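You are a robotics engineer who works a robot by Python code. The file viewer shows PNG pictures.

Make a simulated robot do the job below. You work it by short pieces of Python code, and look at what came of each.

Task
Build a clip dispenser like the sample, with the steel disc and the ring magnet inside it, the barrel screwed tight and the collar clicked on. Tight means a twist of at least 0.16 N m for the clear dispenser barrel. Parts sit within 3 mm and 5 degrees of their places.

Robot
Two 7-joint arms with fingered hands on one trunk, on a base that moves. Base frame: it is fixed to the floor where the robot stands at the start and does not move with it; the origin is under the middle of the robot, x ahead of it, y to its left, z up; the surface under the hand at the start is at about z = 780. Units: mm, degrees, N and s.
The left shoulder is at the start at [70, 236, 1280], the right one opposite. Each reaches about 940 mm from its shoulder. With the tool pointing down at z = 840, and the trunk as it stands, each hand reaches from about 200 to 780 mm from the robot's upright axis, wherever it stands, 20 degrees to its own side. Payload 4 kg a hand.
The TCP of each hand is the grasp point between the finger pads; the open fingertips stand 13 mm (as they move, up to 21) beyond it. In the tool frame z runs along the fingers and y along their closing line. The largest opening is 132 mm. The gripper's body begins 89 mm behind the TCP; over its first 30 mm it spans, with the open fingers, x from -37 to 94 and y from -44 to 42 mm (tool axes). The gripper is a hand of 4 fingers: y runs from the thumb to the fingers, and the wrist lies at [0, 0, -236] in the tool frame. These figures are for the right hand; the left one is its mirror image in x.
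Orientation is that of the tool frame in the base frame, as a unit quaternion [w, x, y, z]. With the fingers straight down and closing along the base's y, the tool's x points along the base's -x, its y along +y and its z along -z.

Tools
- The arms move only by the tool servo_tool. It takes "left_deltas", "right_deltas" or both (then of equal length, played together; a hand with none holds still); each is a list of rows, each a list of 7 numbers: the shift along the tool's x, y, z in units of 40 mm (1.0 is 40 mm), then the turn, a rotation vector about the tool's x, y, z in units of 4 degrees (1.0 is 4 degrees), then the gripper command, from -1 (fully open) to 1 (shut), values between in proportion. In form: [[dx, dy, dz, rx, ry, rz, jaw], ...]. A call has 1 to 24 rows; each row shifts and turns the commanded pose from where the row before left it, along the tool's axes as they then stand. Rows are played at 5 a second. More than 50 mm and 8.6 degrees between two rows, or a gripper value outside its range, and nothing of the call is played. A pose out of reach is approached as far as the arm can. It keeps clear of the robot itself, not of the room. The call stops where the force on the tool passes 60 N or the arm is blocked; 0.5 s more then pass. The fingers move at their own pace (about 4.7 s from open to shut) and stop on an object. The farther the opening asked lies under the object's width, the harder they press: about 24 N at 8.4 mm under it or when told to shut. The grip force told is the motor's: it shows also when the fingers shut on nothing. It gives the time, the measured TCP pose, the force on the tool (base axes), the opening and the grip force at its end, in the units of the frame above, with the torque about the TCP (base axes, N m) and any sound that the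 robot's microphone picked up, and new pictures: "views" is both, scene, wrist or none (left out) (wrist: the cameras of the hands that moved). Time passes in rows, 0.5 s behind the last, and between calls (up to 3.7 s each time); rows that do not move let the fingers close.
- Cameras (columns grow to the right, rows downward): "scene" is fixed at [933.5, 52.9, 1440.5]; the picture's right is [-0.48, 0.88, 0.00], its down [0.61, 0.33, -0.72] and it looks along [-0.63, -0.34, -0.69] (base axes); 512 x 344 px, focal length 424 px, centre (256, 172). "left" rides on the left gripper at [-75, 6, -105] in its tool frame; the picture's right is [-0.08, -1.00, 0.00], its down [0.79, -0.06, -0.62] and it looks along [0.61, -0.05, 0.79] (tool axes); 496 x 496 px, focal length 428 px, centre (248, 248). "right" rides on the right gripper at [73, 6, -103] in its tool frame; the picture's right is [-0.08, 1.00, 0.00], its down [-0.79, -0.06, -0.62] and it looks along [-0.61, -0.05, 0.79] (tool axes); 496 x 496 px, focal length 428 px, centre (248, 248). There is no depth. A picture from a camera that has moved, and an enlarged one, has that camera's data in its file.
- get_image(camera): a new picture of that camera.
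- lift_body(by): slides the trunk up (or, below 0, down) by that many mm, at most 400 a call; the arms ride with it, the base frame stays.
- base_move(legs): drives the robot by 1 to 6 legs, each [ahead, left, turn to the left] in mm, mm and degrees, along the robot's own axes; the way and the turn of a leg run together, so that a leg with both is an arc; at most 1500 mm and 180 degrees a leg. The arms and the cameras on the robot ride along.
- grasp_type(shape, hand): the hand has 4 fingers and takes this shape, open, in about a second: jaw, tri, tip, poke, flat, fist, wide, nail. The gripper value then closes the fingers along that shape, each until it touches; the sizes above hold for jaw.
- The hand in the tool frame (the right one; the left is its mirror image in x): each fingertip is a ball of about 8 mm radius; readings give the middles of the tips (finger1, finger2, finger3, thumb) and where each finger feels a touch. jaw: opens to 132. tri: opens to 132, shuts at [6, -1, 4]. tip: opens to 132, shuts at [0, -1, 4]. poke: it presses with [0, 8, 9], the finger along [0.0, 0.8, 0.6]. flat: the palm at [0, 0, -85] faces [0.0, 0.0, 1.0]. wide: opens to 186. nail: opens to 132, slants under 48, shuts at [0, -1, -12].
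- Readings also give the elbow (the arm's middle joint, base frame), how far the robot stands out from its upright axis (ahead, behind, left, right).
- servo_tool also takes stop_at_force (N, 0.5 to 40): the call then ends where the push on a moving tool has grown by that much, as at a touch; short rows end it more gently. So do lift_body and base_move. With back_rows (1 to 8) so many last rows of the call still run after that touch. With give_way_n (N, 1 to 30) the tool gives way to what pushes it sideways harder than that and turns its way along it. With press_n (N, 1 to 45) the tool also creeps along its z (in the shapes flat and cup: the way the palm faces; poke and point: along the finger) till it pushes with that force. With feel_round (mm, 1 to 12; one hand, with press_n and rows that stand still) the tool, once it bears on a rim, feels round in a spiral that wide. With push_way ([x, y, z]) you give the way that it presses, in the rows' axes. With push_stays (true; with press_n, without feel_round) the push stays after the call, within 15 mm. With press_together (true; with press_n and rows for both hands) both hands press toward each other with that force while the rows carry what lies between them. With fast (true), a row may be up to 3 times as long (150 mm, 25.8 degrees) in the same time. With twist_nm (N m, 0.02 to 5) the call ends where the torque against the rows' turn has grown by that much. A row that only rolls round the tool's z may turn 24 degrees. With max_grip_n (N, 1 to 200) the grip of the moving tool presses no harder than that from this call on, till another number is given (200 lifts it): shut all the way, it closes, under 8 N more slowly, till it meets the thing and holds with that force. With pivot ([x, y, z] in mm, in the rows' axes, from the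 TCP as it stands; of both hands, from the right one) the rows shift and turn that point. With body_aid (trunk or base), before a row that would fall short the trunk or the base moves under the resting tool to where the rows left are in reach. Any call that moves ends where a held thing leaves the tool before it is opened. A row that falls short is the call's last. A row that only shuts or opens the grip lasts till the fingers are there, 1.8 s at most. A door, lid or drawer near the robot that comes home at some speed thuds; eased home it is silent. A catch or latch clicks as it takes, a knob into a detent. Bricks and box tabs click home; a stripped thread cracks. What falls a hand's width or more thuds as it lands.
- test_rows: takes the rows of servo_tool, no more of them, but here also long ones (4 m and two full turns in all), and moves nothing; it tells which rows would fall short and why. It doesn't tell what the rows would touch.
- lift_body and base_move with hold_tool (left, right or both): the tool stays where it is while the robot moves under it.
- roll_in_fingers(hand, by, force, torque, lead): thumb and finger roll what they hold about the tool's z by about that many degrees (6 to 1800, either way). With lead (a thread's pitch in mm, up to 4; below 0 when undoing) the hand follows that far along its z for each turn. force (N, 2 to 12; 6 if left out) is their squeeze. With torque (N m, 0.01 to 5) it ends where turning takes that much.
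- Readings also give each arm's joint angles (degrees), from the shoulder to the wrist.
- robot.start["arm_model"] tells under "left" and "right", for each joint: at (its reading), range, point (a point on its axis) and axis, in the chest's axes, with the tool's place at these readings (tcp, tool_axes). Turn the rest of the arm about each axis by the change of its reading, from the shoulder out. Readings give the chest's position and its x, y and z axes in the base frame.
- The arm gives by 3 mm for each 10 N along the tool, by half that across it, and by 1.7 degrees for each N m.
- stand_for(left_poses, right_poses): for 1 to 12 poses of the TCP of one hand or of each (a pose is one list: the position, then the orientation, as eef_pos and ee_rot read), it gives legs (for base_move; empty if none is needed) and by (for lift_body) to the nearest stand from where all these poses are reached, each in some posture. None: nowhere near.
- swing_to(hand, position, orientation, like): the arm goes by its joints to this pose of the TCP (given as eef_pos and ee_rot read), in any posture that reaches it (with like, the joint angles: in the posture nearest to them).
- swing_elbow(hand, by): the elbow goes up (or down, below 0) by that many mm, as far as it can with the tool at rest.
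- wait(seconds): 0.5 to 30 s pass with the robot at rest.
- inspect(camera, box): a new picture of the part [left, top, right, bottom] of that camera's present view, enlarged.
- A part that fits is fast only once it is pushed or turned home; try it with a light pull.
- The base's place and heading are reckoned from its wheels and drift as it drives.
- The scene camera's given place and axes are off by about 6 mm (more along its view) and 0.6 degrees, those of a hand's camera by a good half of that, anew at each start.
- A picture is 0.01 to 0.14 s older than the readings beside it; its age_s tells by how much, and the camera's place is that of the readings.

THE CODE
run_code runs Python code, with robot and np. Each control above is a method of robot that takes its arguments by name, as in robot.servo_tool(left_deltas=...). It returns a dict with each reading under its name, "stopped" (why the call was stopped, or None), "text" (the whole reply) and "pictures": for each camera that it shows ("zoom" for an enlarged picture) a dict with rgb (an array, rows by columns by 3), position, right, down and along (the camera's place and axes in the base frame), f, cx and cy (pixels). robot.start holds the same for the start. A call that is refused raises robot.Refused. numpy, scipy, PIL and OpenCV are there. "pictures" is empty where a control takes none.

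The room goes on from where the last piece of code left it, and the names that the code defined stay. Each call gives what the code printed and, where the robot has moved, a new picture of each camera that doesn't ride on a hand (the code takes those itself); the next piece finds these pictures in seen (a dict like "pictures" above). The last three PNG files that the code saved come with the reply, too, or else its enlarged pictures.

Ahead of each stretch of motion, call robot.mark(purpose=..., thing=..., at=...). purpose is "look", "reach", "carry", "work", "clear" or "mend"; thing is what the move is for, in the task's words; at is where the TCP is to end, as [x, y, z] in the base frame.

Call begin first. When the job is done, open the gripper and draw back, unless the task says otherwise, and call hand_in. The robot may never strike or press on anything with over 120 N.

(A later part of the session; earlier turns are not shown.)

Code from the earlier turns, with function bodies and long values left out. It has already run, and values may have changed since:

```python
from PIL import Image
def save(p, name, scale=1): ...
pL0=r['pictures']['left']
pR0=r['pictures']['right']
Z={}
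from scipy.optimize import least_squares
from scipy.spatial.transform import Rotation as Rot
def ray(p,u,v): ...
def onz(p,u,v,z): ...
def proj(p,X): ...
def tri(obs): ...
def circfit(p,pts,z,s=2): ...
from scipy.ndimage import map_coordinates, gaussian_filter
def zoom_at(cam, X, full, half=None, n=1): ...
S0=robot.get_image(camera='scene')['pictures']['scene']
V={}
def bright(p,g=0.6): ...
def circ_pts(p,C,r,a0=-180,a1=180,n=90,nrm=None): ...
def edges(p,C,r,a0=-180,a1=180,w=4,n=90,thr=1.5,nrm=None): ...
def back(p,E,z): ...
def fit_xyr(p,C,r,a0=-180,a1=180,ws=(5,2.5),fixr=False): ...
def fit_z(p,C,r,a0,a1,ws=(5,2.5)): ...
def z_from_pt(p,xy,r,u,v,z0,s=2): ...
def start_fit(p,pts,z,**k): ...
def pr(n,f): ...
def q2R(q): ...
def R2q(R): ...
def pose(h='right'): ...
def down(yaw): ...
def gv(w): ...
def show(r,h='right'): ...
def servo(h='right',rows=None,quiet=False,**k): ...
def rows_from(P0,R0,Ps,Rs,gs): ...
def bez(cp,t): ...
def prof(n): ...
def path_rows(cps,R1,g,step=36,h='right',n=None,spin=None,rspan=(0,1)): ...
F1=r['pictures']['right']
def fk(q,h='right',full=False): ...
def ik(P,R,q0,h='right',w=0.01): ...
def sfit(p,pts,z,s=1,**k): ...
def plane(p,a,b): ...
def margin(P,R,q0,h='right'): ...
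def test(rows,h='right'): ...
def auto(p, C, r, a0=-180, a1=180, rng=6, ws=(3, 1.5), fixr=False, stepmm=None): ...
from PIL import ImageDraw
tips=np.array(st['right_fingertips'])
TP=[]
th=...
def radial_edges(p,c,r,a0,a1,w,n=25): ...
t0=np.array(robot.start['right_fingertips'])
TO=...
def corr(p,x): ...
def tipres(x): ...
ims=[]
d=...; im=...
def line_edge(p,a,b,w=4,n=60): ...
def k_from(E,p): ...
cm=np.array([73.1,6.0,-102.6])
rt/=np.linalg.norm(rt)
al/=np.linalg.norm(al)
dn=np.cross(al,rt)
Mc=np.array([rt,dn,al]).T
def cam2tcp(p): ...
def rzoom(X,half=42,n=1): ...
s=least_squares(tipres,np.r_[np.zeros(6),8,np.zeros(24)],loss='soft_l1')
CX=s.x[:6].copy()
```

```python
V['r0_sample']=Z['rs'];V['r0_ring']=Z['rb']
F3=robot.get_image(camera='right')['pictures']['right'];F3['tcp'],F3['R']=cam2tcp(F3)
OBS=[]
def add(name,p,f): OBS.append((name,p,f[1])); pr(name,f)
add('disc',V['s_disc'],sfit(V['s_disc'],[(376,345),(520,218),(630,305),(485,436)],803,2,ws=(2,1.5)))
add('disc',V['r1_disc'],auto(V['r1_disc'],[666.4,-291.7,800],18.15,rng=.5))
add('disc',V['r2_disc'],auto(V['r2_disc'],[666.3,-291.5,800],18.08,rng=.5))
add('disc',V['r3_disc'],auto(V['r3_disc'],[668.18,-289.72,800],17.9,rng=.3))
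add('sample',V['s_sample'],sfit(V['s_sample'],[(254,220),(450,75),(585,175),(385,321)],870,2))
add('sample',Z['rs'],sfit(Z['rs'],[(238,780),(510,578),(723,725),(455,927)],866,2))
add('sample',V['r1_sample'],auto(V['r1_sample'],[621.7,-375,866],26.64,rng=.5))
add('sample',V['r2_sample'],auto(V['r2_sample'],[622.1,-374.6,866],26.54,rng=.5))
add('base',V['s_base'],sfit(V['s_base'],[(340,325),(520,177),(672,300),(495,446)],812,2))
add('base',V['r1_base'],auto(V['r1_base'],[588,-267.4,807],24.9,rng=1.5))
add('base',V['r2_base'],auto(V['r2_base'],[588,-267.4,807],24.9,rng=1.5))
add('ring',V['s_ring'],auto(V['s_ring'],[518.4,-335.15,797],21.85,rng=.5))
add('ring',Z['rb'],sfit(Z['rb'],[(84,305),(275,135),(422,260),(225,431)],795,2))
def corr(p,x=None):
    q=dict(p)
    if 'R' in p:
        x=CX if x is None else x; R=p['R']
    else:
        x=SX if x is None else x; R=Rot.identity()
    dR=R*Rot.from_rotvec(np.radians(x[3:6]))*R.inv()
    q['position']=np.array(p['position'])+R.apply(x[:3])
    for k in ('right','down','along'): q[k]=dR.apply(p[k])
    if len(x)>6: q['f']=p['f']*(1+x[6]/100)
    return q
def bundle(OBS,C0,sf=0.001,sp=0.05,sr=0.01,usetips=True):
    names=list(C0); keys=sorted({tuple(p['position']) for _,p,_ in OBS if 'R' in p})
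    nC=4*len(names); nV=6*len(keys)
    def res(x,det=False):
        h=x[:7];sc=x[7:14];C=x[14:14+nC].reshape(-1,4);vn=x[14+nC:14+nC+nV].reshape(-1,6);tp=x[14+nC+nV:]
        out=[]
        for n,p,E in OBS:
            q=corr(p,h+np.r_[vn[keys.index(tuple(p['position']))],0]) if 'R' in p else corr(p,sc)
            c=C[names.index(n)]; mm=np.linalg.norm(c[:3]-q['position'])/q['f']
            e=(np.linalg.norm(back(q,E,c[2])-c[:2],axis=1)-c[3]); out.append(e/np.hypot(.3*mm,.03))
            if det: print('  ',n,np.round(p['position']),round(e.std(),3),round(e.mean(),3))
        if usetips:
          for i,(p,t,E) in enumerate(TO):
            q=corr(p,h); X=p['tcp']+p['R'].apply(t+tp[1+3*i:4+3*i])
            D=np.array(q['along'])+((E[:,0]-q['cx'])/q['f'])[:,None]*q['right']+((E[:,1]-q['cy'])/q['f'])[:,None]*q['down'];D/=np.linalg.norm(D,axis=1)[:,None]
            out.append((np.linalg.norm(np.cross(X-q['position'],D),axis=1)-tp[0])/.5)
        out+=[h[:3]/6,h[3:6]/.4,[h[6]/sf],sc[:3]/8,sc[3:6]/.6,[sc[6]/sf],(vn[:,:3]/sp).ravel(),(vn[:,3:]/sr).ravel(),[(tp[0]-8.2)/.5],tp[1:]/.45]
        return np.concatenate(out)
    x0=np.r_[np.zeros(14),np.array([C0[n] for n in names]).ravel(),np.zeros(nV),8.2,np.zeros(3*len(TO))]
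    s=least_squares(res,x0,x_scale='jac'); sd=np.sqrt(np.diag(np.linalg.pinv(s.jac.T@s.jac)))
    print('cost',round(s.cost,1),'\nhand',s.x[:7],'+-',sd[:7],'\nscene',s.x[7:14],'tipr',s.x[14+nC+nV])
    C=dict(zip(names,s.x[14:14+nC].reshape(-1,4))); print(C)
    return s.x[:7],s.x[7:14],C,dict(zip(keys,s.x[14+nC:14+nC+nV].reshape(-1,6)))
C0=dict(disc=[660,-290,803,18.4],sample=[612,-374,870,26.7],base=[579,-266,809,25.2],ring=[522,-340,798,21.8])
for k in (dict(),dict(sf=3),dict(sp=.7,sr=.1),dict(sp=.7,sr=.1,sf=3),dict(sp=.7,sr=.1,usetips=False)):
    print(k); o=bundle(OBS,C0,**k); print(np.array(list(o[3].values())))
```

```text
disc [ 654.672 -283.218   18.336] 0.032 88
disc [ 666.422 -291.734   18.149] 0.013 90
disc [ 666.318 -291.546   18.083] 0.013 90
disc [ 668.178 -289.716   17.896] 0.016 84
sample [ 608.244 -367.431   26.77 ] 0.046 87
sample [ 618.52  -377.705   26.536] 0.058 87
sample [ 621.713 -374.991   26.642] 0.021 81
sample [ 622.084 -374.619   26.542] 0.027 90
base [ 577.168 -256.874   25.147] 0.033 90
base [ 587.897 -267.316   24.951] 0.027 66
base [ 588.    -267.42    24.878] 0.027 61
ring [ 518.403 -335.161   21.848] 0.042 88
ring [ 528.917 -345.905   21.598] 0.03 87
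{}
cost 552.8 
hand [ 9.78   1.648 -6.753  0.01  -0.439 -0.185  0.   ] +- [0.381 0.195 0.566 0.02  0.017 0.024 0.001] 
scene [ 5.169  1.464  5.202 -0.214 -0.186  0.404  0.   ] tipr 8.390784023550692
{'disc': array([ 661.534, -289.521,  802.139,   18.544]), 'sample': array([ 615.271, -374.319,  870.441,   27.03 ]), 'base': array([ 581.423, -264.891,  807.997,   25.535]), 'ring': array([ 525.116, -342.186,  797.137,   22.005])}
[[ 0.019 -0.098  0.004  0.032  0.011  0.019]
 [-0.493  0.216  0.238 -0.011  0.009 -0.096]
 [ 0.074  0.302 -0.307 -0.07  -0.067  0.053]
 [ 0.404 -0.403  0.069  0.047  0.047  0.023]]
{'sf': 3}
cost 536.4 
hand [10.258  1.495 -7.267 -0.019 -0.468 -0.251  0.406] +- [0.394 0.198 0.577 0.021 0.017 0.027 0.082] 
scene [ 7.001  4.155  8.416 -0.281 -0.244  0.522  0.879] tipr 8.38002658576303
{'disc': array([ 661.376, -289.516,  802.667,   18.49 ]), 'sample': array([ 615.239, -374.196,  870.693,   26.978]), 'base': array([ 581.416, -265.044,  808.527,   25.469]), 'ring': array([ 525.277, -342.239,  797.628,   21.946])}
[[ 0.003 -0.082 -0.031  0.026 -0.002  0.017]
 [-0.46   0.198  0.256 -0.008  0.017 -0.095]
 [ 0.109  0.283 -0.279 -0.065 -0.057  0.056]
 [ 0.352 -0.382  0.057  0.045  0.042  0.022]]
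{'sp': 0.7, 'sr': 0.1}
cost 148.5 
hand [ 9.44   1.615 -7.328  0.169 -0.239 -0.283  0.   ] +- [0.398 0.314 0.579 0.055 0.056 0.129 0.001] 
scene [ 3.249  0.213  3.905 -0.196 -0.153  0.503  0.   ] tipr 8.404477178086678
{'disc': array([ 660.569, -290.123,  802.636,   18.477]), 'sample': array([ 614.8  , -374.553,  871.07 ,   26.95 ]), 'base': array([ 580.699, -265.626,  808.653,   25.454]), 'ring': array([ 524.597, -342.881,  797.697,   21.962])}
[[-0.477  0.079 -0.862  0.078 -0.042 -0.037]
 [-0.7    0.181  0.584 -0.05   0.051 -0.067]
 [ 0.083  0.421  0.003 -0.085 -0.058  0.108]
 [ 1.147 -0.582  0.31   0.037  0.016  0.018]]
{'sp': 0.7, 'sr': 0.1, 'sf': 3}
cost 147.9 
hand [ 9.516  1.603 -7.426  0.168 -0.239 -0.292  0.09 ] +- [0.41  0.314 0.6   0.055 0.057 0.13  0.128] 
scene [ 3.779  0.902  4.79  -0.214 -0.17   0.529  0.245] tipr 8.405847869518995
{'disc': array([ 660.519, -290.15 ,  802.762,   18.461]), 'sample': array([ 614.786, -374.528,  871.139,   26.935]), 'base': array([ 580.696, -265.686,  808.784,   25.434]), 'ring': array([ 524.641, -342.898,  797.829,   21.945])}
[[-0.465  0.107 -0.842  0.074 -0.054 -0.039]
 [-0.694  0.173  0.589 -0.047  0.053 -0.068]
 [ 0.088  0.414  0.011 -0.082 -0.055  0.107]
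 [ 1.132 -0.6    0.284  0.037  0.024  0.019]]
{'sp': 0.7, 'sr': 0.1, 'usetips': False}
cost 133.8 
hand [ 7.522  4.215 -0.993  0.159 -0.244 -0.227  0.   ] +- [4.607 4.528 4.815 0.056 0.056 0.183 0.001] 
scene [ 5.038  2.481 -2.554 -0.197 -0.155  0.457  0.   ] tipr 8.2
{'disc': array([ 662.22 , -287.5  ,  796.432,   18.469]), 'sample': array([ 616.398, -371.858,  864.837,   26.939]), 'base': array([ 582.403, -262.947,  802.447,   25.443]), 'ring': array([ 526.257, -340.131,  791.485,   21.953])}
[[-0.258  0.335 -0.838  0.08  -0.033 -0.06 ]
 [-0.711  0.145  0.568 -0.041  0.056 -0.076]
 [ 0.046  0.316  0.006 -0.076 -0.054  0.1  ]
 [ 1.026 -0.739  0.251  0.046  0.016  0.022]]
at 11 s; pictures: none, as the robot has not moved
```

```python
CX,SX,C1,_=bundle(OBS,C0,sp=.7,sr=.1)
def fit3(p,C,r,a0=-180,a1=180,rng=3,ws=(3,1.5),dz=(0,)):
    # 3D centre of a level circle of known radius from one picture
    q=corr(p); f=auto(q,C,r,a0,a1,rng=rng,ws=ws); E=f[1]
    s=least_squares(lambda c:np.linalg.norm(back(q,E,c[2])-c[:2],axis=1)-r,[f[0][0],f[0][1],C[2]],loss='cauchy',f_scale=.1)
    return s.x,E,round(float(np.median(np.abs(s.fun))),3),len(E)
def intool(p,X): return p['R'].inv().apply(np.array(X)-p['tcp'])
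RD=18.48
f=fit3(V['r3_disc'],[661.7,-289.4,802.9],RD);pr('disc',f);dt=intool(V['r3_disc'],f[0]);print(dt, V['r3_disc']['R'].apply([0,0,1]))
def rel_rows(d,g,n,rot=(0,0,0)):
    u=np.diff(np.r_[0,prof(n)]); return [[*(np.array(d)*x/40),*(np.array(rot)*x/4),g] for x in u]
d=dt-[0,-1.3,0.4]
rows=rel_rows(d,gv(50),6); t=test(rows); print(t); assert 'every row' in t
r=servo('right',rows,stop_at_force=5)
P,R=pose()
V['r4_disc']=p=rzoom(P,85); f=fit3(p,p['tcp']+p['R'].apply([0,-1.3,.4]),RD);pr('disc',f);print(intool(p,f[0])); OBS.append(('disc',p,f[1]))
save(robot.get_image(camera='right')['pictures']['right'],'a.png',2)
def szoom(X,half=None,n=1): return zoom_at('scene',X,corr(S0),half,n)
save(bright(szoom(P)),'b.png',2)
```

```text
cost 148.5 
hand [ 9.44   1.615 -7.328  0.169 -0.239 -0.283  0.   ] +- [0.398 0.314 0.579 0.055 0.056 0.129 0.001] 
scene [ 3.249  0.213  3.905 -0.196 -0.153  0.503  0.   ] tipr 8.404477178086678
{'disc': array([ 660.569, -290.123,  802.636,   18.477]), 'sample': array([ 614.8  , -374.553,  871.07 ,   26.95 ]), 'base': array([ 580.699, -265.626,  808.653,   25.454]), 'ring': array([ 524.597, -342.881,  797.697,   21.962])}
disc [ 661.653 -289.255  802.958] 0.014 83
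[ 4.573  2.368 44.248] [-0.001 -0.    -1.   ]
every row is in reach
right fingertips at the last pose, as now bent (base frame): [[634.0, -256.0, 797.0], [657.0, -253.0, 797.0], [679.0, -250.0, 797.0], [667.0, -327.0, 798.0]]
  time_s 13.2
  right_eef_pos [661.2, -287.8, 803.3]
  right_ee_rot [-0.002, -0.072, 0.997, 0.0]
  right_wrist_force [-0.8, -0.1, 2.3]
  right_wrist_torque [0.07, -0.02, 0.03]
  right_grip_width 50.4
  right_finger_force 0.2
  right_fingertips [[23.3, 32.7, 4.8], [0.3, 32.8, 5.2], [-22.6, 32.9, 4.5], [-0.7, -33.8, 3.1]]
  right_joint angles [-53.0, 114.5, 26.5, 89.8, -61.1, 14.5, 37.0]
  > right_touch: [-, [-2.2, 34.3, 15.0], [-24.5, 33.1, 13.4], -]
  > right joints allow a turn about the tool's z of: [140.0, -230.0]
  stopped: None
disc [ 661.25  -289.57   803.478] 0.021 90
[ 0.393 -1.178 -0.377]
at 13 s; pictures: scene, a.png, b.png
```

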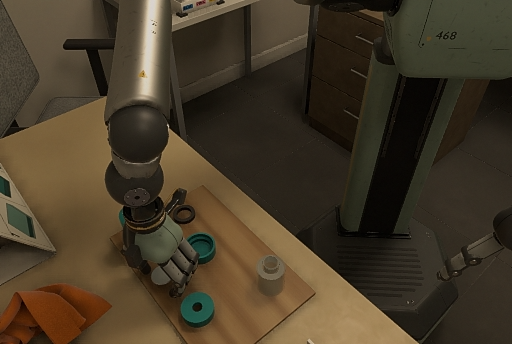

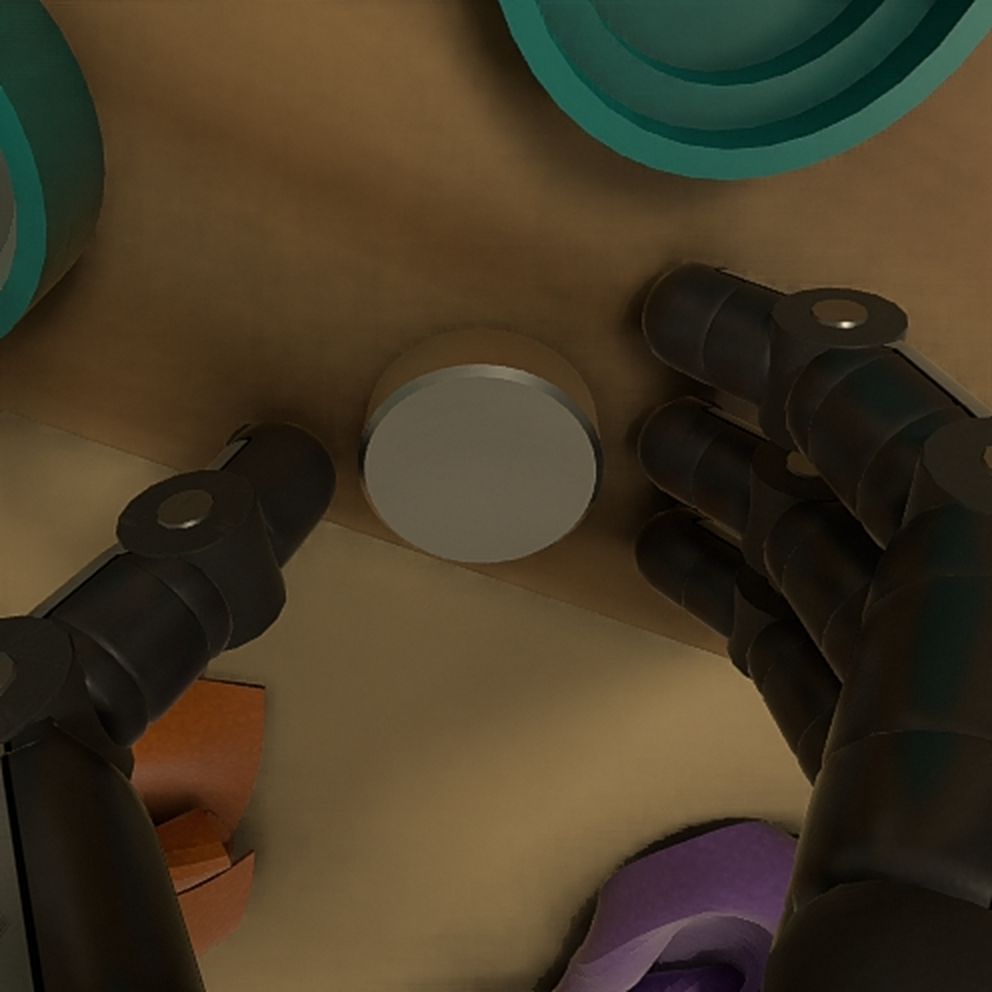

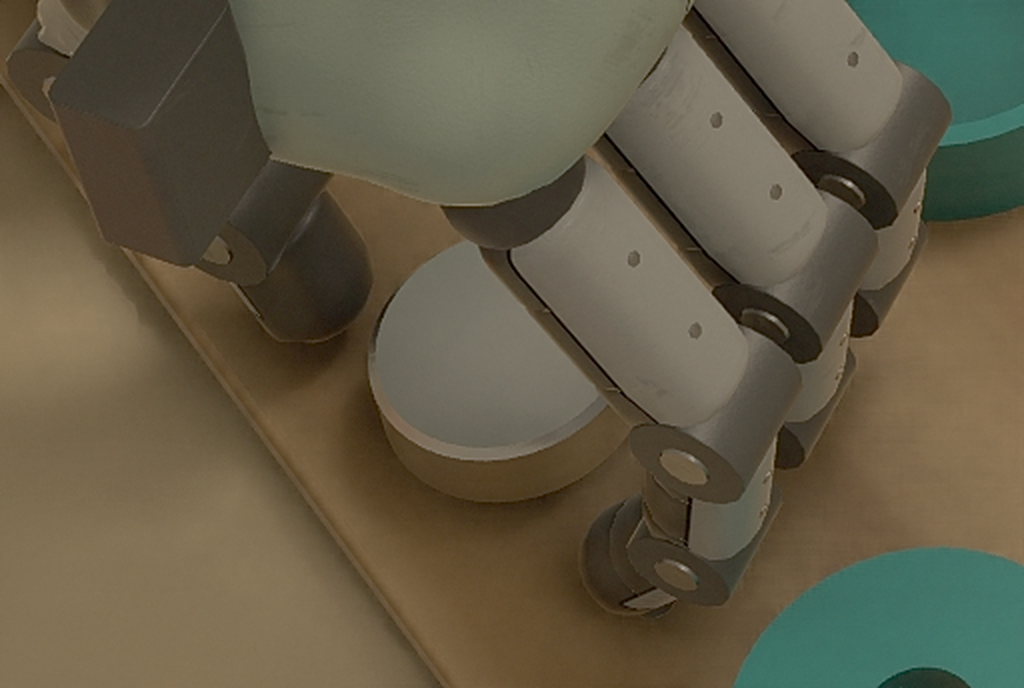

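```python
V['r4_base']=p=rzoom([596,-265,808.6],125); f=fit3(p,[581.3,-265.2,809.4],25.45);pr('base',f);print(intool(p,f[0])); OBS.append(('base',p,f[1]))
q=corr(p);c=f[0]
pr('outer',fit_xyr(q,c,28.95)); g=fit_z(q,[c[0],c[1],c[2]-7.9],25.45,150,210); pr('step',g); pr('pocket',fit_xyr(q,[c[0],c[1],g[0]],20.33))
rows=[[0.3/40,0,-2/40,0,0,0,1]]+[[0,0,0,0,0,0,1]]*8
r=servo('right',rows,max_grip_n=10)
V['r5_disc']=p=rzoom(pose()[0],85); f=fit3(p,p['tcp']+p['R'].apply([0,-1.3,1]),RD);pr('disc',f);print(intool(p,f[0]))
save(bright(robot.get_image(camera='right')['pictures']['right']),'a.png',2)
```

```text
base [ 581.431 -265.196  809.308] 0.024 33
[75.932 34.319 -6.105]
outer [ 581.405 -265.187   28.981] 0.021 32
step 801.46 0.026 8
pocket [ 581.445 -265.217   20.339] 0.023 27
  time_s 15.5
  right_eef_pos [661.3, -288.4, 804.5]
  right_ee_rot [-0.002, -0.072, 0.997, 0.001]
  right_wrist_force [-0.1, 0.2, -0.1]
  right_wrist_torque [0.0, 0.01, 0.0]
  right_grip_width 26.2
  right_finger_force 7.3
  right_fingertips [[22.4, 9.8, 5.5], [-0.3, 25.7, 4.6], [-22.8, 8.7, 5.8], [-0.2, -29.3, 3.3]]
  right_joint angles [-52.8, 114.4, 26.5, 89.9, -61.2, 14.5, 37.0]
  > left_mean force: [-0.12, 0.17, 0.07]
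  > right_mean force: [0.04, 0.3, 0.28]
  > right_touch: [[16.3, 6.4, 6.6], -, [-17.2, 6.1, 5.6], [1.3, -20.3, 4.3]]
  > right joints allow a turn about the tool's z of: [140.0, -230.0]
  stopped: None
disc [ 660.795 -290.489  802.783] 0.014 86
[ 0.736 -2.706  0.623]
at 15 s; pictures: scene, a.png
```

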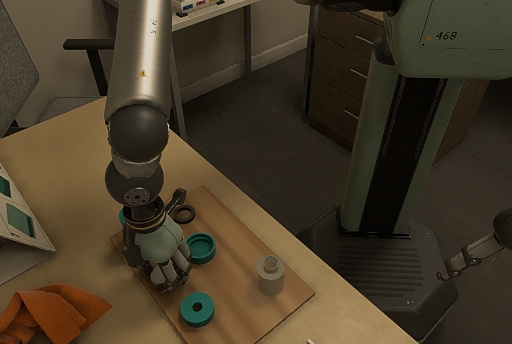

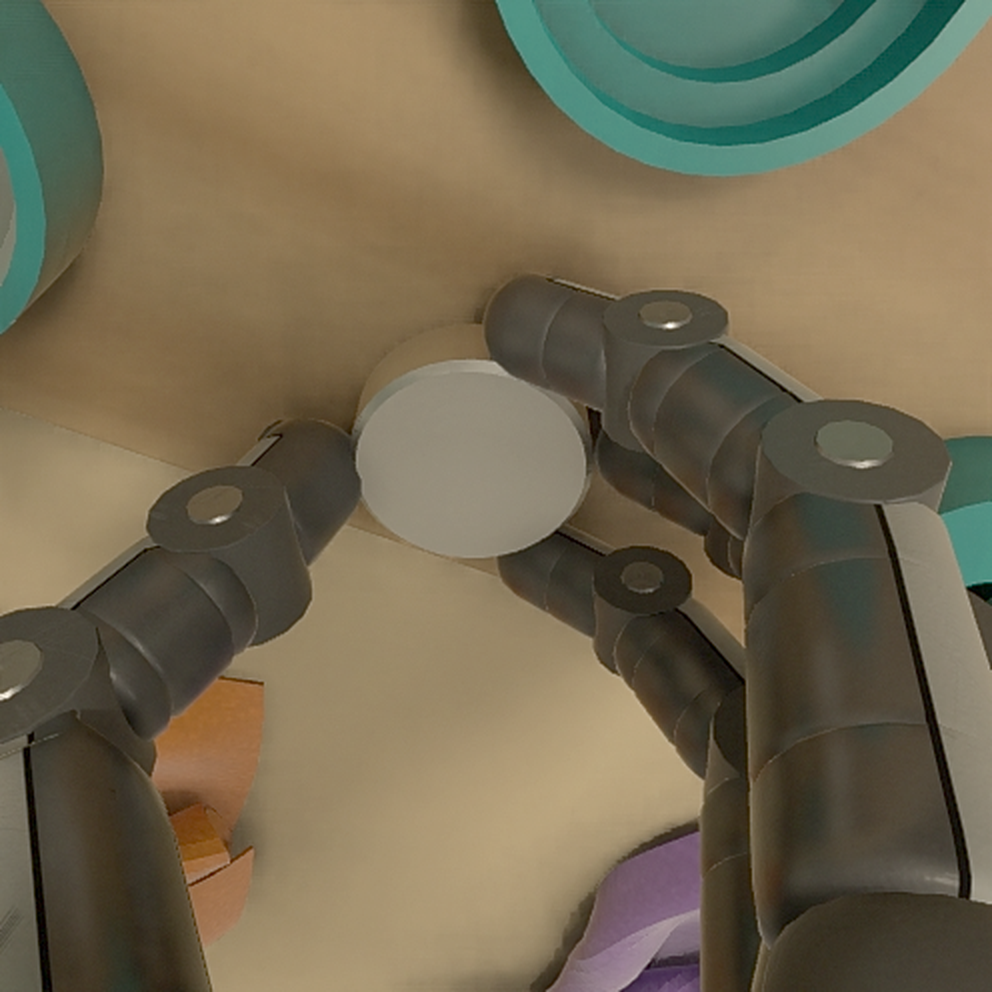

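```python
p=rzoom([596,-265,808.6],125); f=fit3(p,[581.3,-265.2,809.4],25.45);bt=intool(p,f[0]);print(bt)
def rel_path(cps,g,step=25,n=None):
    # Bezier path given in the present tool axes, orientation kept
    P0,R0=pose(); return path_rows([P0+R0.apply(c) for c in cps],None,g,step=step,n=n)
d=bt-np.array([0.74,-2.2,19.0]); print(d)
rows=rel_path([[0,0,-45],[0,0,-40],[d[0],d[1],-45],d],1,step=16); t=test(rows); print(len(rows),t); assert 'every row' in t
print(np.cumsum(np.array(rows)[:,:3]*40,0))
robot.mark(purpose='carry',thing='steel disc',at=[581,-264,823])
r=servo('right',rows)
def here():
    F=robot.get_image(camera='right')['pictures']['right'];F['tcp'],F['R']=cam2tcp(F);return F
def tw(F,t): return F['tcp']+F['R'].apply(t)
F=here(); save(bright(F),'a.png',2)
V['r6']=p=rzoom(tw(F,[3,-2,8]),110)
f=fit3(p,tw(p,[.7,-2.7,.6]),RD);pr('disc',f);print(intool(p,f[0]))
f=fit3(p,tw(p,[.7,-2.2,19]),28.97,-100,100);pr('base',f);print(intool(p,f[0]))
save(bright(p),'b.png',2)
```

```text
[76.055 33.915 -5.125]
[ 75.315  36.115 -24.125]
10 every row is in reach
right fingertips at the last pose, as now bent (base frame): [[558.0, -257.0, 822.0], [578.0, -238.0, 823.0], [603.0, -252.0, 822.0], [586.0, -292.0, 825.0]]
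[[  0.007   0.003  -4.908]
 [  0.248   0.119 -14.72 ]
 [  3.395   1.628 -28.883]
 [ 14.036   6.731 -37.09 ]
 [ 27.133  13.011 -39.302]
 [ 40.404  19.374 -39.195]
 [ 53.594  25.699 -37.564]
 [ 66.426  31.852 -33.881]
 [ 73.797  35.387 -28.632]
 [ 75.315  36.115 -24.125]]
  time_s 18.0
  right_eef_pos [582.6, -263.1, 828.2]
  right_ee_rot [-0.003, -0.071, 0.997, 0.0]
  right_wrist_force [-0.5, -0.1, -1.0]
  right_wrist_torque [-0.04, -0.01, 0.02]
  right_grip_width 22.8
  right_finger_force 9.7
  right_fingertips [[22.6, 6.8, 5.1], [0.7, 24.1, 5.5], [-23.3, 8.1, 3.9], [0.4, -26.3, 2.5]]
  right_joint angles [-36.2, 105.4, 20.8, 110.0, -70.6, 6.1, 45.8]
  > right_touch: [[16.6, 6.6, 6.1], [0.2, 17.6, 6.3], [-17.5, 5.8, 5.7], [-0.3, -19.3, 4.3]]
  > right joints allow a turn about the tool's z of: [120.0, -230.0]
  stopped: None
disc [ 583.073 -264.61   826.411] 0.073 45
[-0.962 -2.108  2.439]
base [ 581.493 -264.414  808.76 ] 0.029 69
[ 0.488 -1.666 20.097]
at 18 s; pictures: scene, a.png, b.png
```

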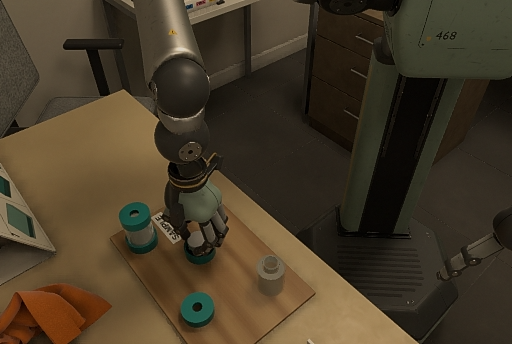

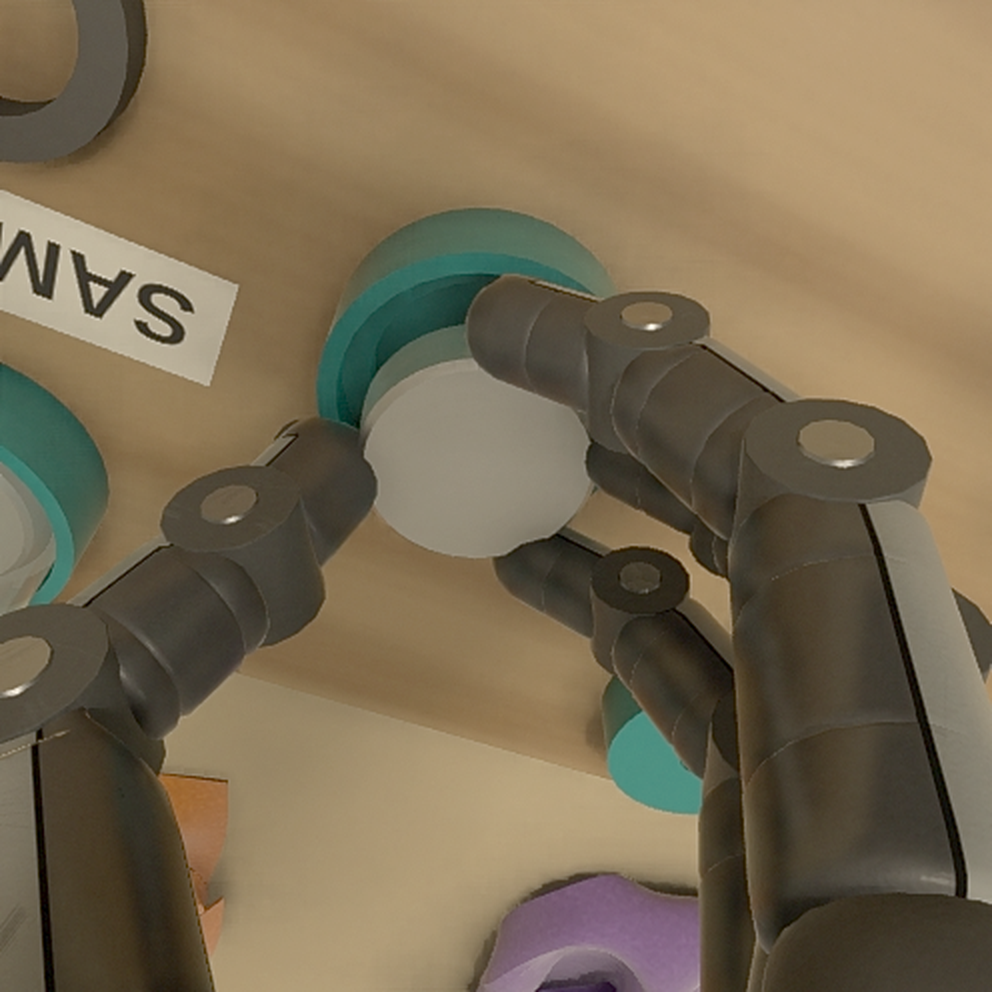

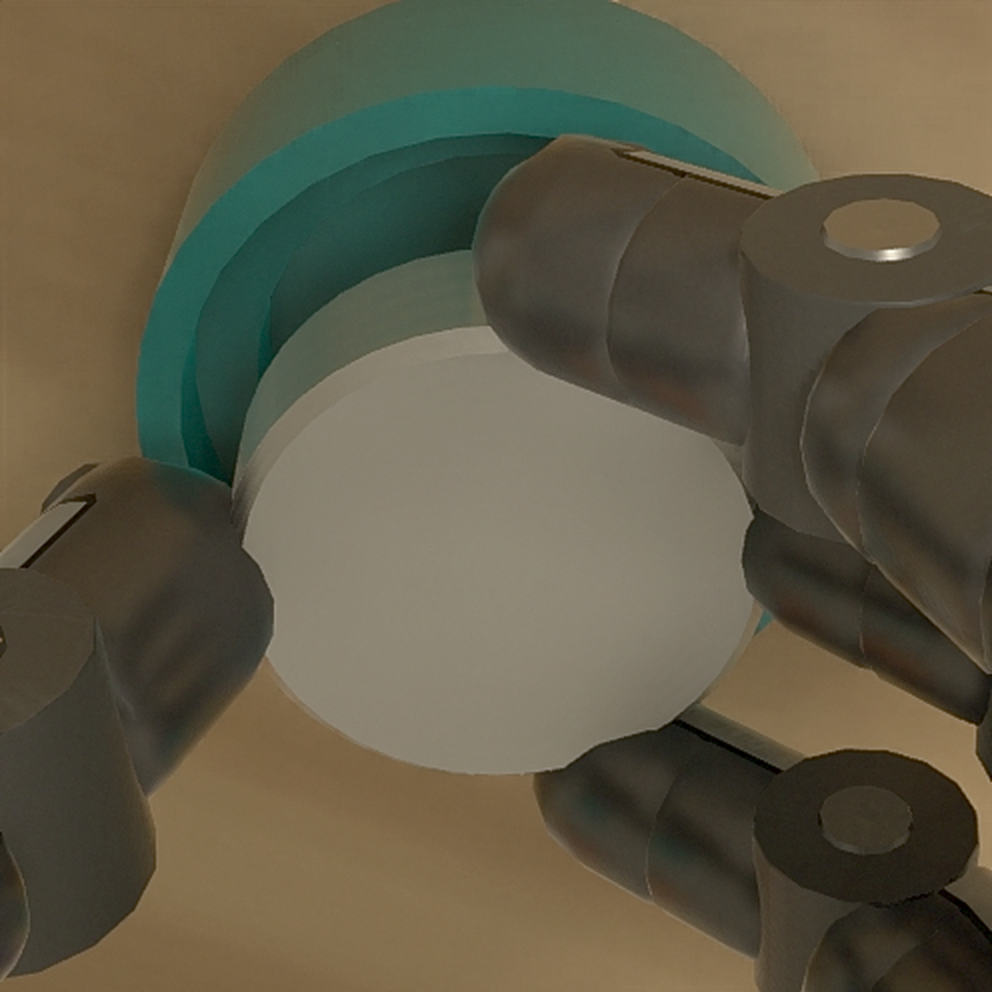

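```python
def overlay(p,circles,name,s=2,g=.6,pts=None):
    q=corr(p); im=Image.fromarray((255*(np.asarray(p['rgb'])/255)**g).astype(np.uint8)); im=im.resize((im.width*s,im.height*s),Image.LANCZOS); d=ImageDraw.Draw(im)
    cols=[(255,0,0),(0,0,255),(255,255,0),(255,0,255),(0,255,0),(255,255,255)]
    for i,(C,r) in enumerate(circles):
        for u in proj(q,circ_pts(q,C,r,n=72))*s: d.ellipse([u[0]-1,u[1]-1,u[0]+1,u[1]+1],fill=cols[i%6])
    if pts is not None:
        for u in pts*s: d.ellipse([u[0]-1.5,u[1]-1.5,u[0]+1.5,u[1]+1.5],fill=(0,255,0))
    im.save(name)
def fitm(p,C,arcs,ws=(5,2.5,1.5),thr=.8,fixz=False):
    # arcs: (dz, r, a0, a1) of coaxial level circles; returns the 3D centre
    q=corr(p); c=np.array(C,float)
    for w in ws:
        Es=[edges(q,c+[0,0,dz],r,a0,a1,w,n=max(6,int(abs(a1-a0)/4)),thr=thr) for dz,r,a0,a1 in arcs]
        s=least_squares(lambda c:np.concatenate([np.linalg.norm(back(q,E,c[2]+a[0])-c[:2],axis=1)-a[1] for E,a in zip(Es,arcs)]+[[(c[2]-C[2])*(100 if fixz else 0)]]),c,loss='cauchy' if not fixz else 'soft_l1',f_scale=.1);c=s.x
    return c,np.vstack(Es),round(float(np.median(np.abs(s.fun))),3),len(s.fun),Es
p=V['r6']
f=fitm(p,tw(p,[.7,-2.0,.6]),[(-1.3,19.8,0,65),(-12.6,19.8,5,60),(0,RD,120,185)]);pr('disc',f);print(intool(p,f[0]))
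overlay(p,[(f[0],RD),(f[0]-[0,0,1.3],19.8),(f[0]-[0,0,12.6],19.8)],'a.png',pts=f[1])
save(bright(szoom([582,-264,815])),'b.png',2)
```

```text
disc [ 581.138 -264.413  828.649] 0.052 37
[ 0.936 -1.641  0.21 ]
at 18 s; pictures: a.png, b.png
```

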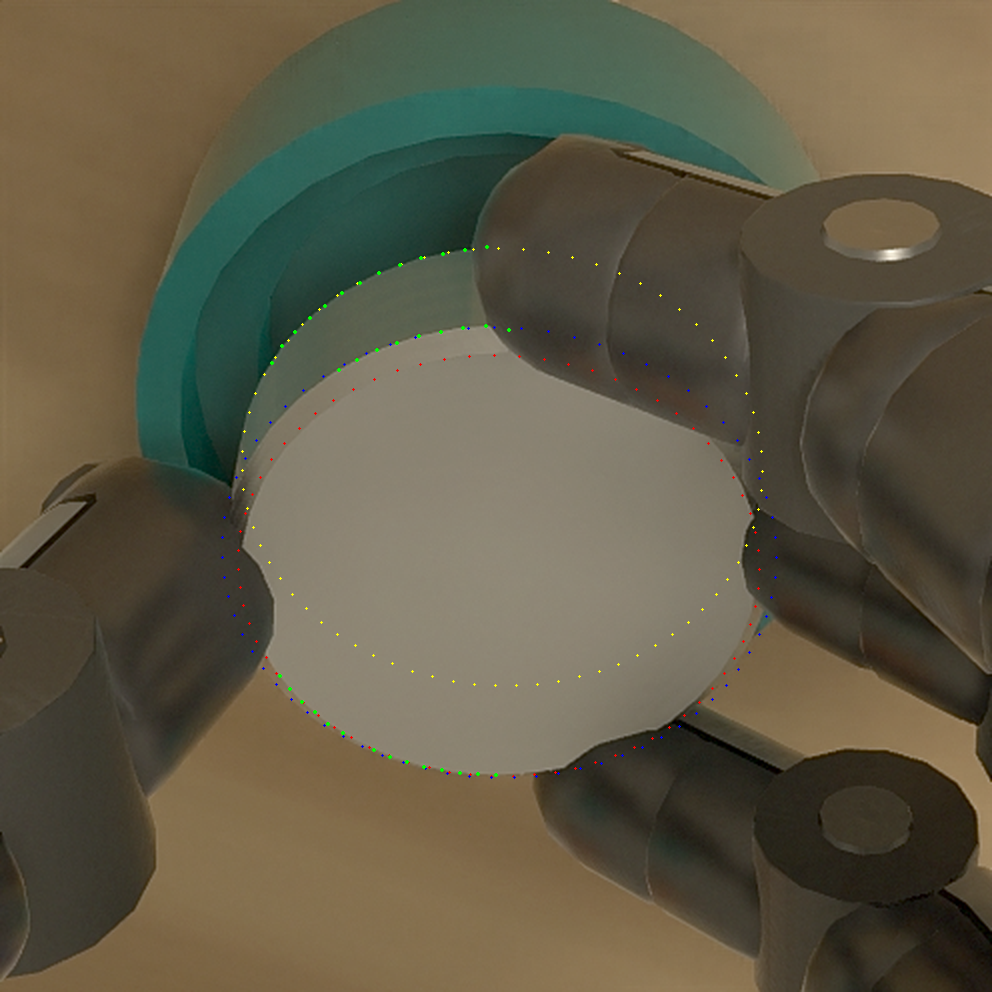

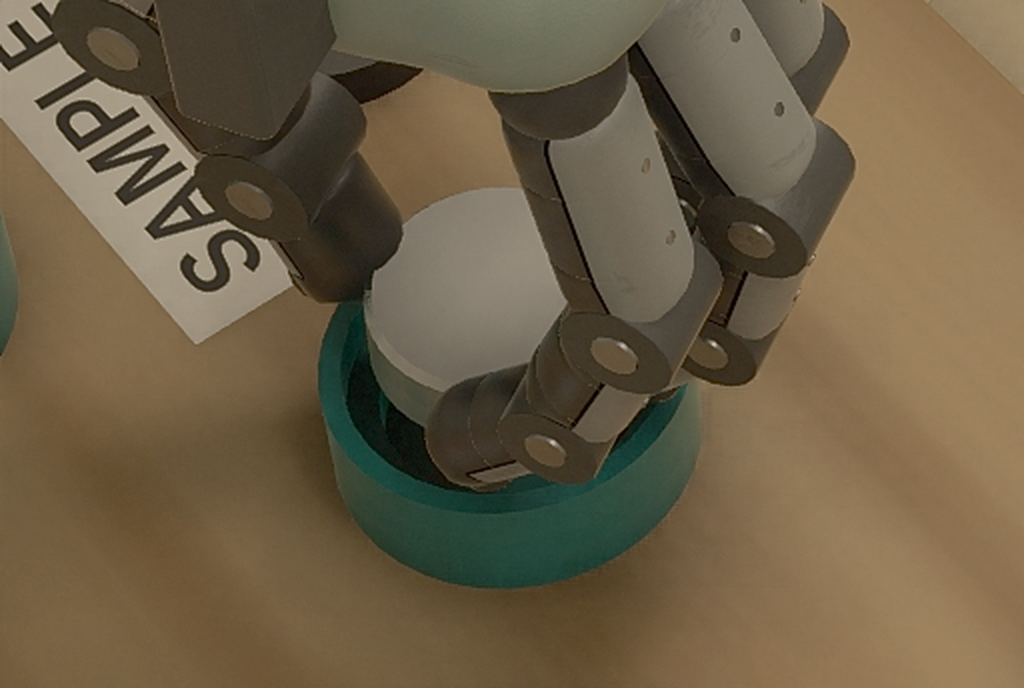

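```python
r=servo('right',rel_rows([-0.3,0,5.8],1,3),stop_at_force=3)
robot.mark(purpose='clear',thing='steel disc',at=[582,-263,823])
r=servo('right',[[0,0,0,0,0,0,gv(50)]])
F=here(); 
V['r7']=p=rzoom(tw(F,[3,-2,16]),110); save(bright(p),'a.png',2)
save(bright(szoom([582,-264,805])),'b.png',2)
```

```text
time_s 18.8
  right_eef_pos [581.9, -263.4, 822.7]
  right_ee_rot [-0.002, -0.071, 0.997, 0.001]
  right_wrist_force [0.6, 0.1, -2.4]
  right_wrist_torque [0.02, -0.01, -0.01]
  right_grip_width 22.8
  right_finger_force 10.0
  right_fingertips [[22.6, 6.8, 5.1], [0.7, 24.1, 5.5], [-23.3, 8.1, 3.9], [0.4, -26.3, 2.5]]
  right_joint angles [-37.2, 105.6, 20.7, 109.6, -69.5, 5.9, 45.7]
  > right_touch: [[17.6, 5.9, 6.0], [0.1, 17.7, 5.3], [-17.9, 5.9, 5.8], [0.4, -18.4, 4.1]]
  > right joints allow a turn about the tool's z of: [120.0, -230.0]
  stopped: None
  time_s 20.5
  right_eef_pos [582.0, -263.2, 822.5]
  right_ee_rot [-0.002, -0.071, 0.997, 0.0]
  right_wrist_force [-0.1, 0.0, 0.4]
  right_wrist_torque [0.0, -0.01, 0.01]
  right_grip_width 52.8
  right_finger_force 0.1
  right_fingertips [[23.3, 33.2, 6.1], [-0.2, 33.7, 4.8], [-23.4, 32.9, 5.6], [-0.3, -37.0, 3.0]]
  right_joint angles [-37.3, 105.7, 20.7, 109.6, -69.4, 5.9, 45.7]
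  > left_mean force: [0.01, -0.03, -0.08]
  > right_mean force: [0.02, 0.12, -0.38]
  > right joints allow a turn about the tool's z of: [120.0, -230.0]
  stopped: None
at 21 s; pictures: scene, a.png, b.png
```

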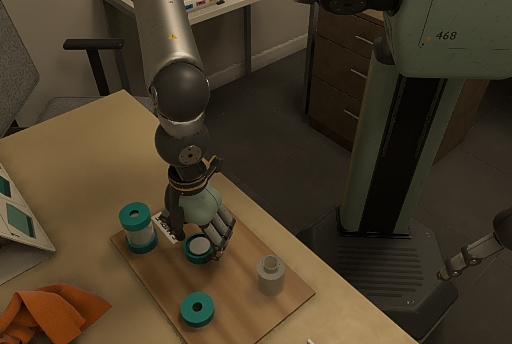

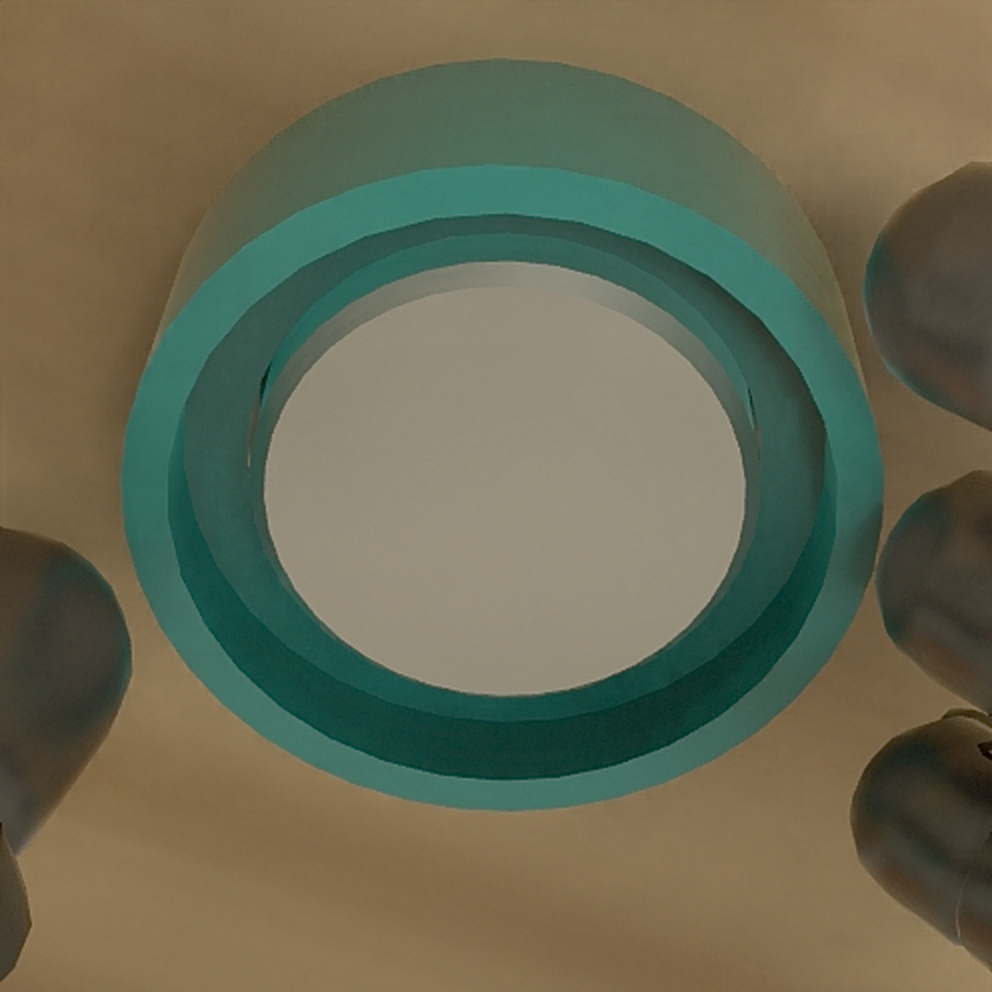

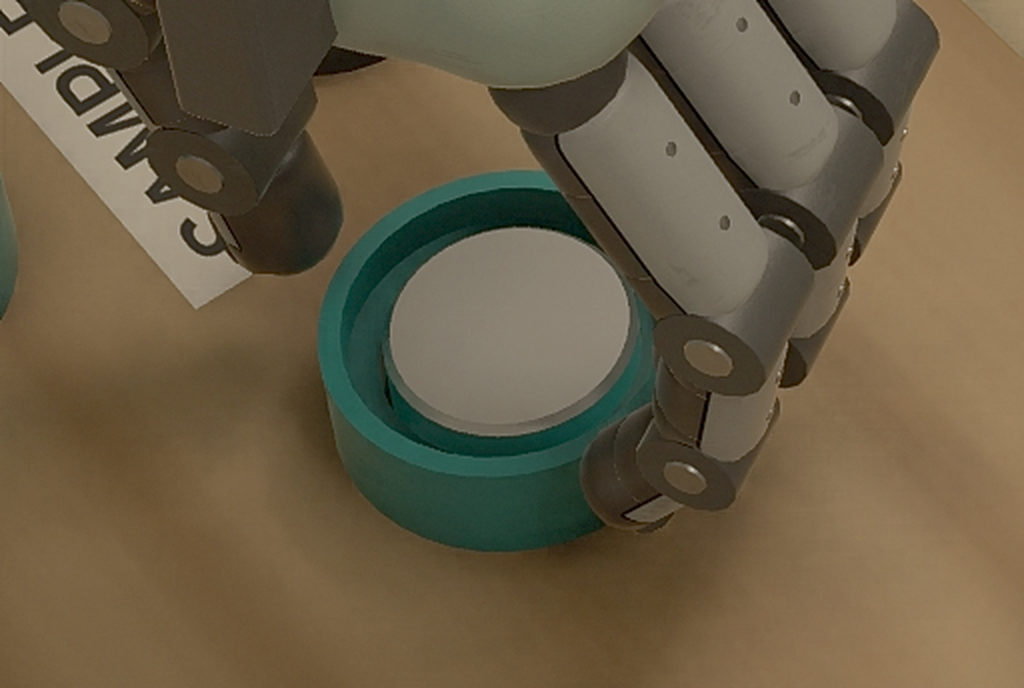

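```python
p=V['r7']
fd=fit3(p,tw(p,[.7,-1.7,16.2]),RD,rng=1.5);pr('disc',fd)
fb=fit3(p,tw(p,[.7,-1.7,14.3]),25.45,rng=1.5);pr('base',fb);OBS.append(('base',p,fb[1]))
fo=fit3(p,tw(p,[.7,-1.7,14.3]),28.97,rng=1.5);pr('base out',fo); print(fd[0]-fb[0])
CX,SX,C1,_=bundle(OBS,C0,sp=.7,sr=.1)
zb=C1['disc'][2]-13.9; print('board',zb)
q=corr(V['s_barrel'])
f=sfit(q,[(310,265),(486,113),(662,262),(486,416)],zb+52.5,2);pr('barrel sh',f);cb=f[0][:2];rb=f[0][2]
pr('bottom',fit_z(q,[*cb,z_from_pt(q,cb,rb,480,611,790)],rb,-60,60))
for zz in (66,66.5,67): pr('neck in',sfit(q,[(406,204),(488,135),(570,204),(488,274)],zb+zz,2,ws=(2,1.5)))
q=corr(V['s_collar']);pr('collar',sfit(q,[(307,335),(525,131),(702,300),(488,494)],zb+17.4,2))
cs=C1['sample']
overlay(V['s_sample'],[([cs[0],cs[1],zb+17.95],RD),([cs[0],cs[1],zb+19.9],28.97),(cs[:3],cs[3])],'a.png')
save(bright(szoom([*cb,zb+30],n=4),.5),'b.png',2)
```

```text
disc [ 579.742 -264.466  807.699] 0.018 90
base [ 580.42  -264.564  809.541] 0.02 90
base out [ 580.492 -264.55   809.384] 0.022 89
[-0.678  0.097 -1.842]
cost 197.4 
hand [ 9.378  1.703 -7.405  0.194 -0.2   -0.265  0.   ] +- [0.393 0.295 0.576 0.046 0.046 0.123 0.001] 
scene [ 3.084  0.374  4.039 -0.194 -0.152  0.512  0.   ] tipr 8.398355362196385
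{'disc': array([ 660.561, -289.848,  803.005,   18.471]), 'sample': array([ 614.826, -374.255,  871.411,   26.938]), 'base': array([ 580.726, -265.367,  809.033,   25.444]), 'ring': array([ 524.655, -342.603,  798.073,   21.952])}
board 789.1047290899805
barrel sh [ 578.768 -119.767   24.737] 0.031 89
bottom 789.75 0.03 40
neck in [ 578.481 -119.896   11.438] 0.031 89
neck in [ 578.784 -119.749   11.429] 0.031 89
neck in [ 579.088 -119.602   11.419] 0.031 89
collar [ 683.266 -199.472   26.947] 0.027 89
at 21 s; pictures: a.png, b.png
```

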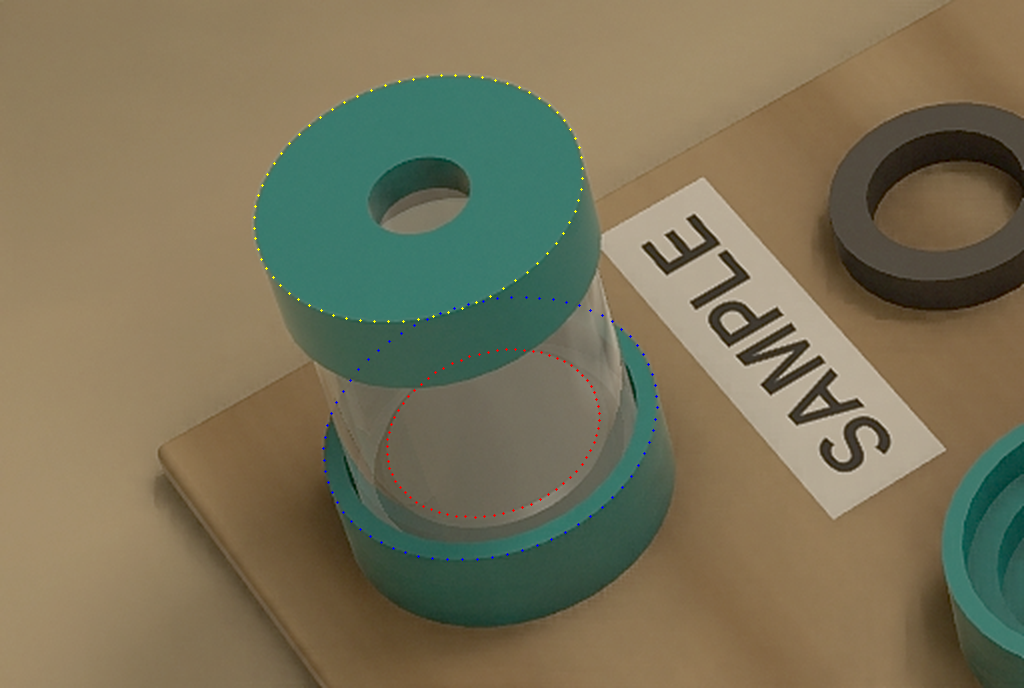

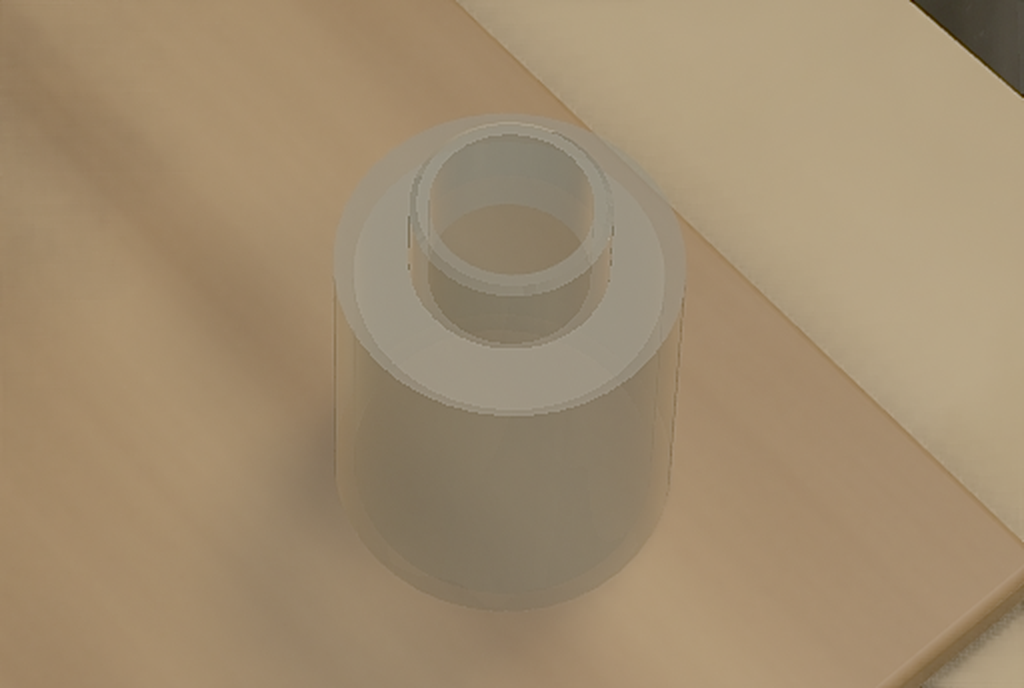

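```python
P,R=pose()
rows=path_rows([[P[0],P[1]+5,885],[578.6,-200,900],[578.6,-125,900],[577.4,-120.3,872]],down(108),gv(66),step=25,spin=100); t=test(rows); print(len(rows),t); assert 'every row' in t
robot.mark(purpose='reach',thing='clear dispenser barrel',at=[578,-120,832])
r=servo('right',rows,max_grip_n=200)
F=here(); save(bright(F),'a.png',2)
V['r8']=p=rzoom([578.6,-120,835],95,n=3)
RB=24.74
overlay(p,[([578.6,-120,841.5],RB),([578.6,-120,855.5],11.43),([578.6,-120,789.5],RB)],'b.png')
```

```text
15 every row is in reach
right fingertips at the last pose, as now bent (base frame): [[553.0, -153.0, 866.0], [545.0, -131.0, 867.0], [539.0, -109.0, 866.0], [613.0, -109.0, 869.0]]
  time_s 24.0
  right_eef_pos [577.9, -119.4, 870.5]
  right_ee_rot [-0.002, 0.807, -0.59, 0.002]
  right_wrist_force [-0.2, -0.7, 0.0]
  right_wrist_torque [-0.02, 0.0, 0.01]
  right_grip_width 65.2
  right_finger_force 0.1
  right_fingertips [[23.5, 41.1, 6.1], [0.2, 40.0, 4.8], [-23.9, 41.0, 6.7], [0.5, -41.7, 3.8]]
  right_joint angles [-42.7, 130.4, 26.9, 115.5, -56.9, 15.7, -28.0]
  > right joints allow a turn about the tool's z of: [200.0, -150.0]
  stopped: None
at 24 s; pictures: scene, a.png, b.png
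```

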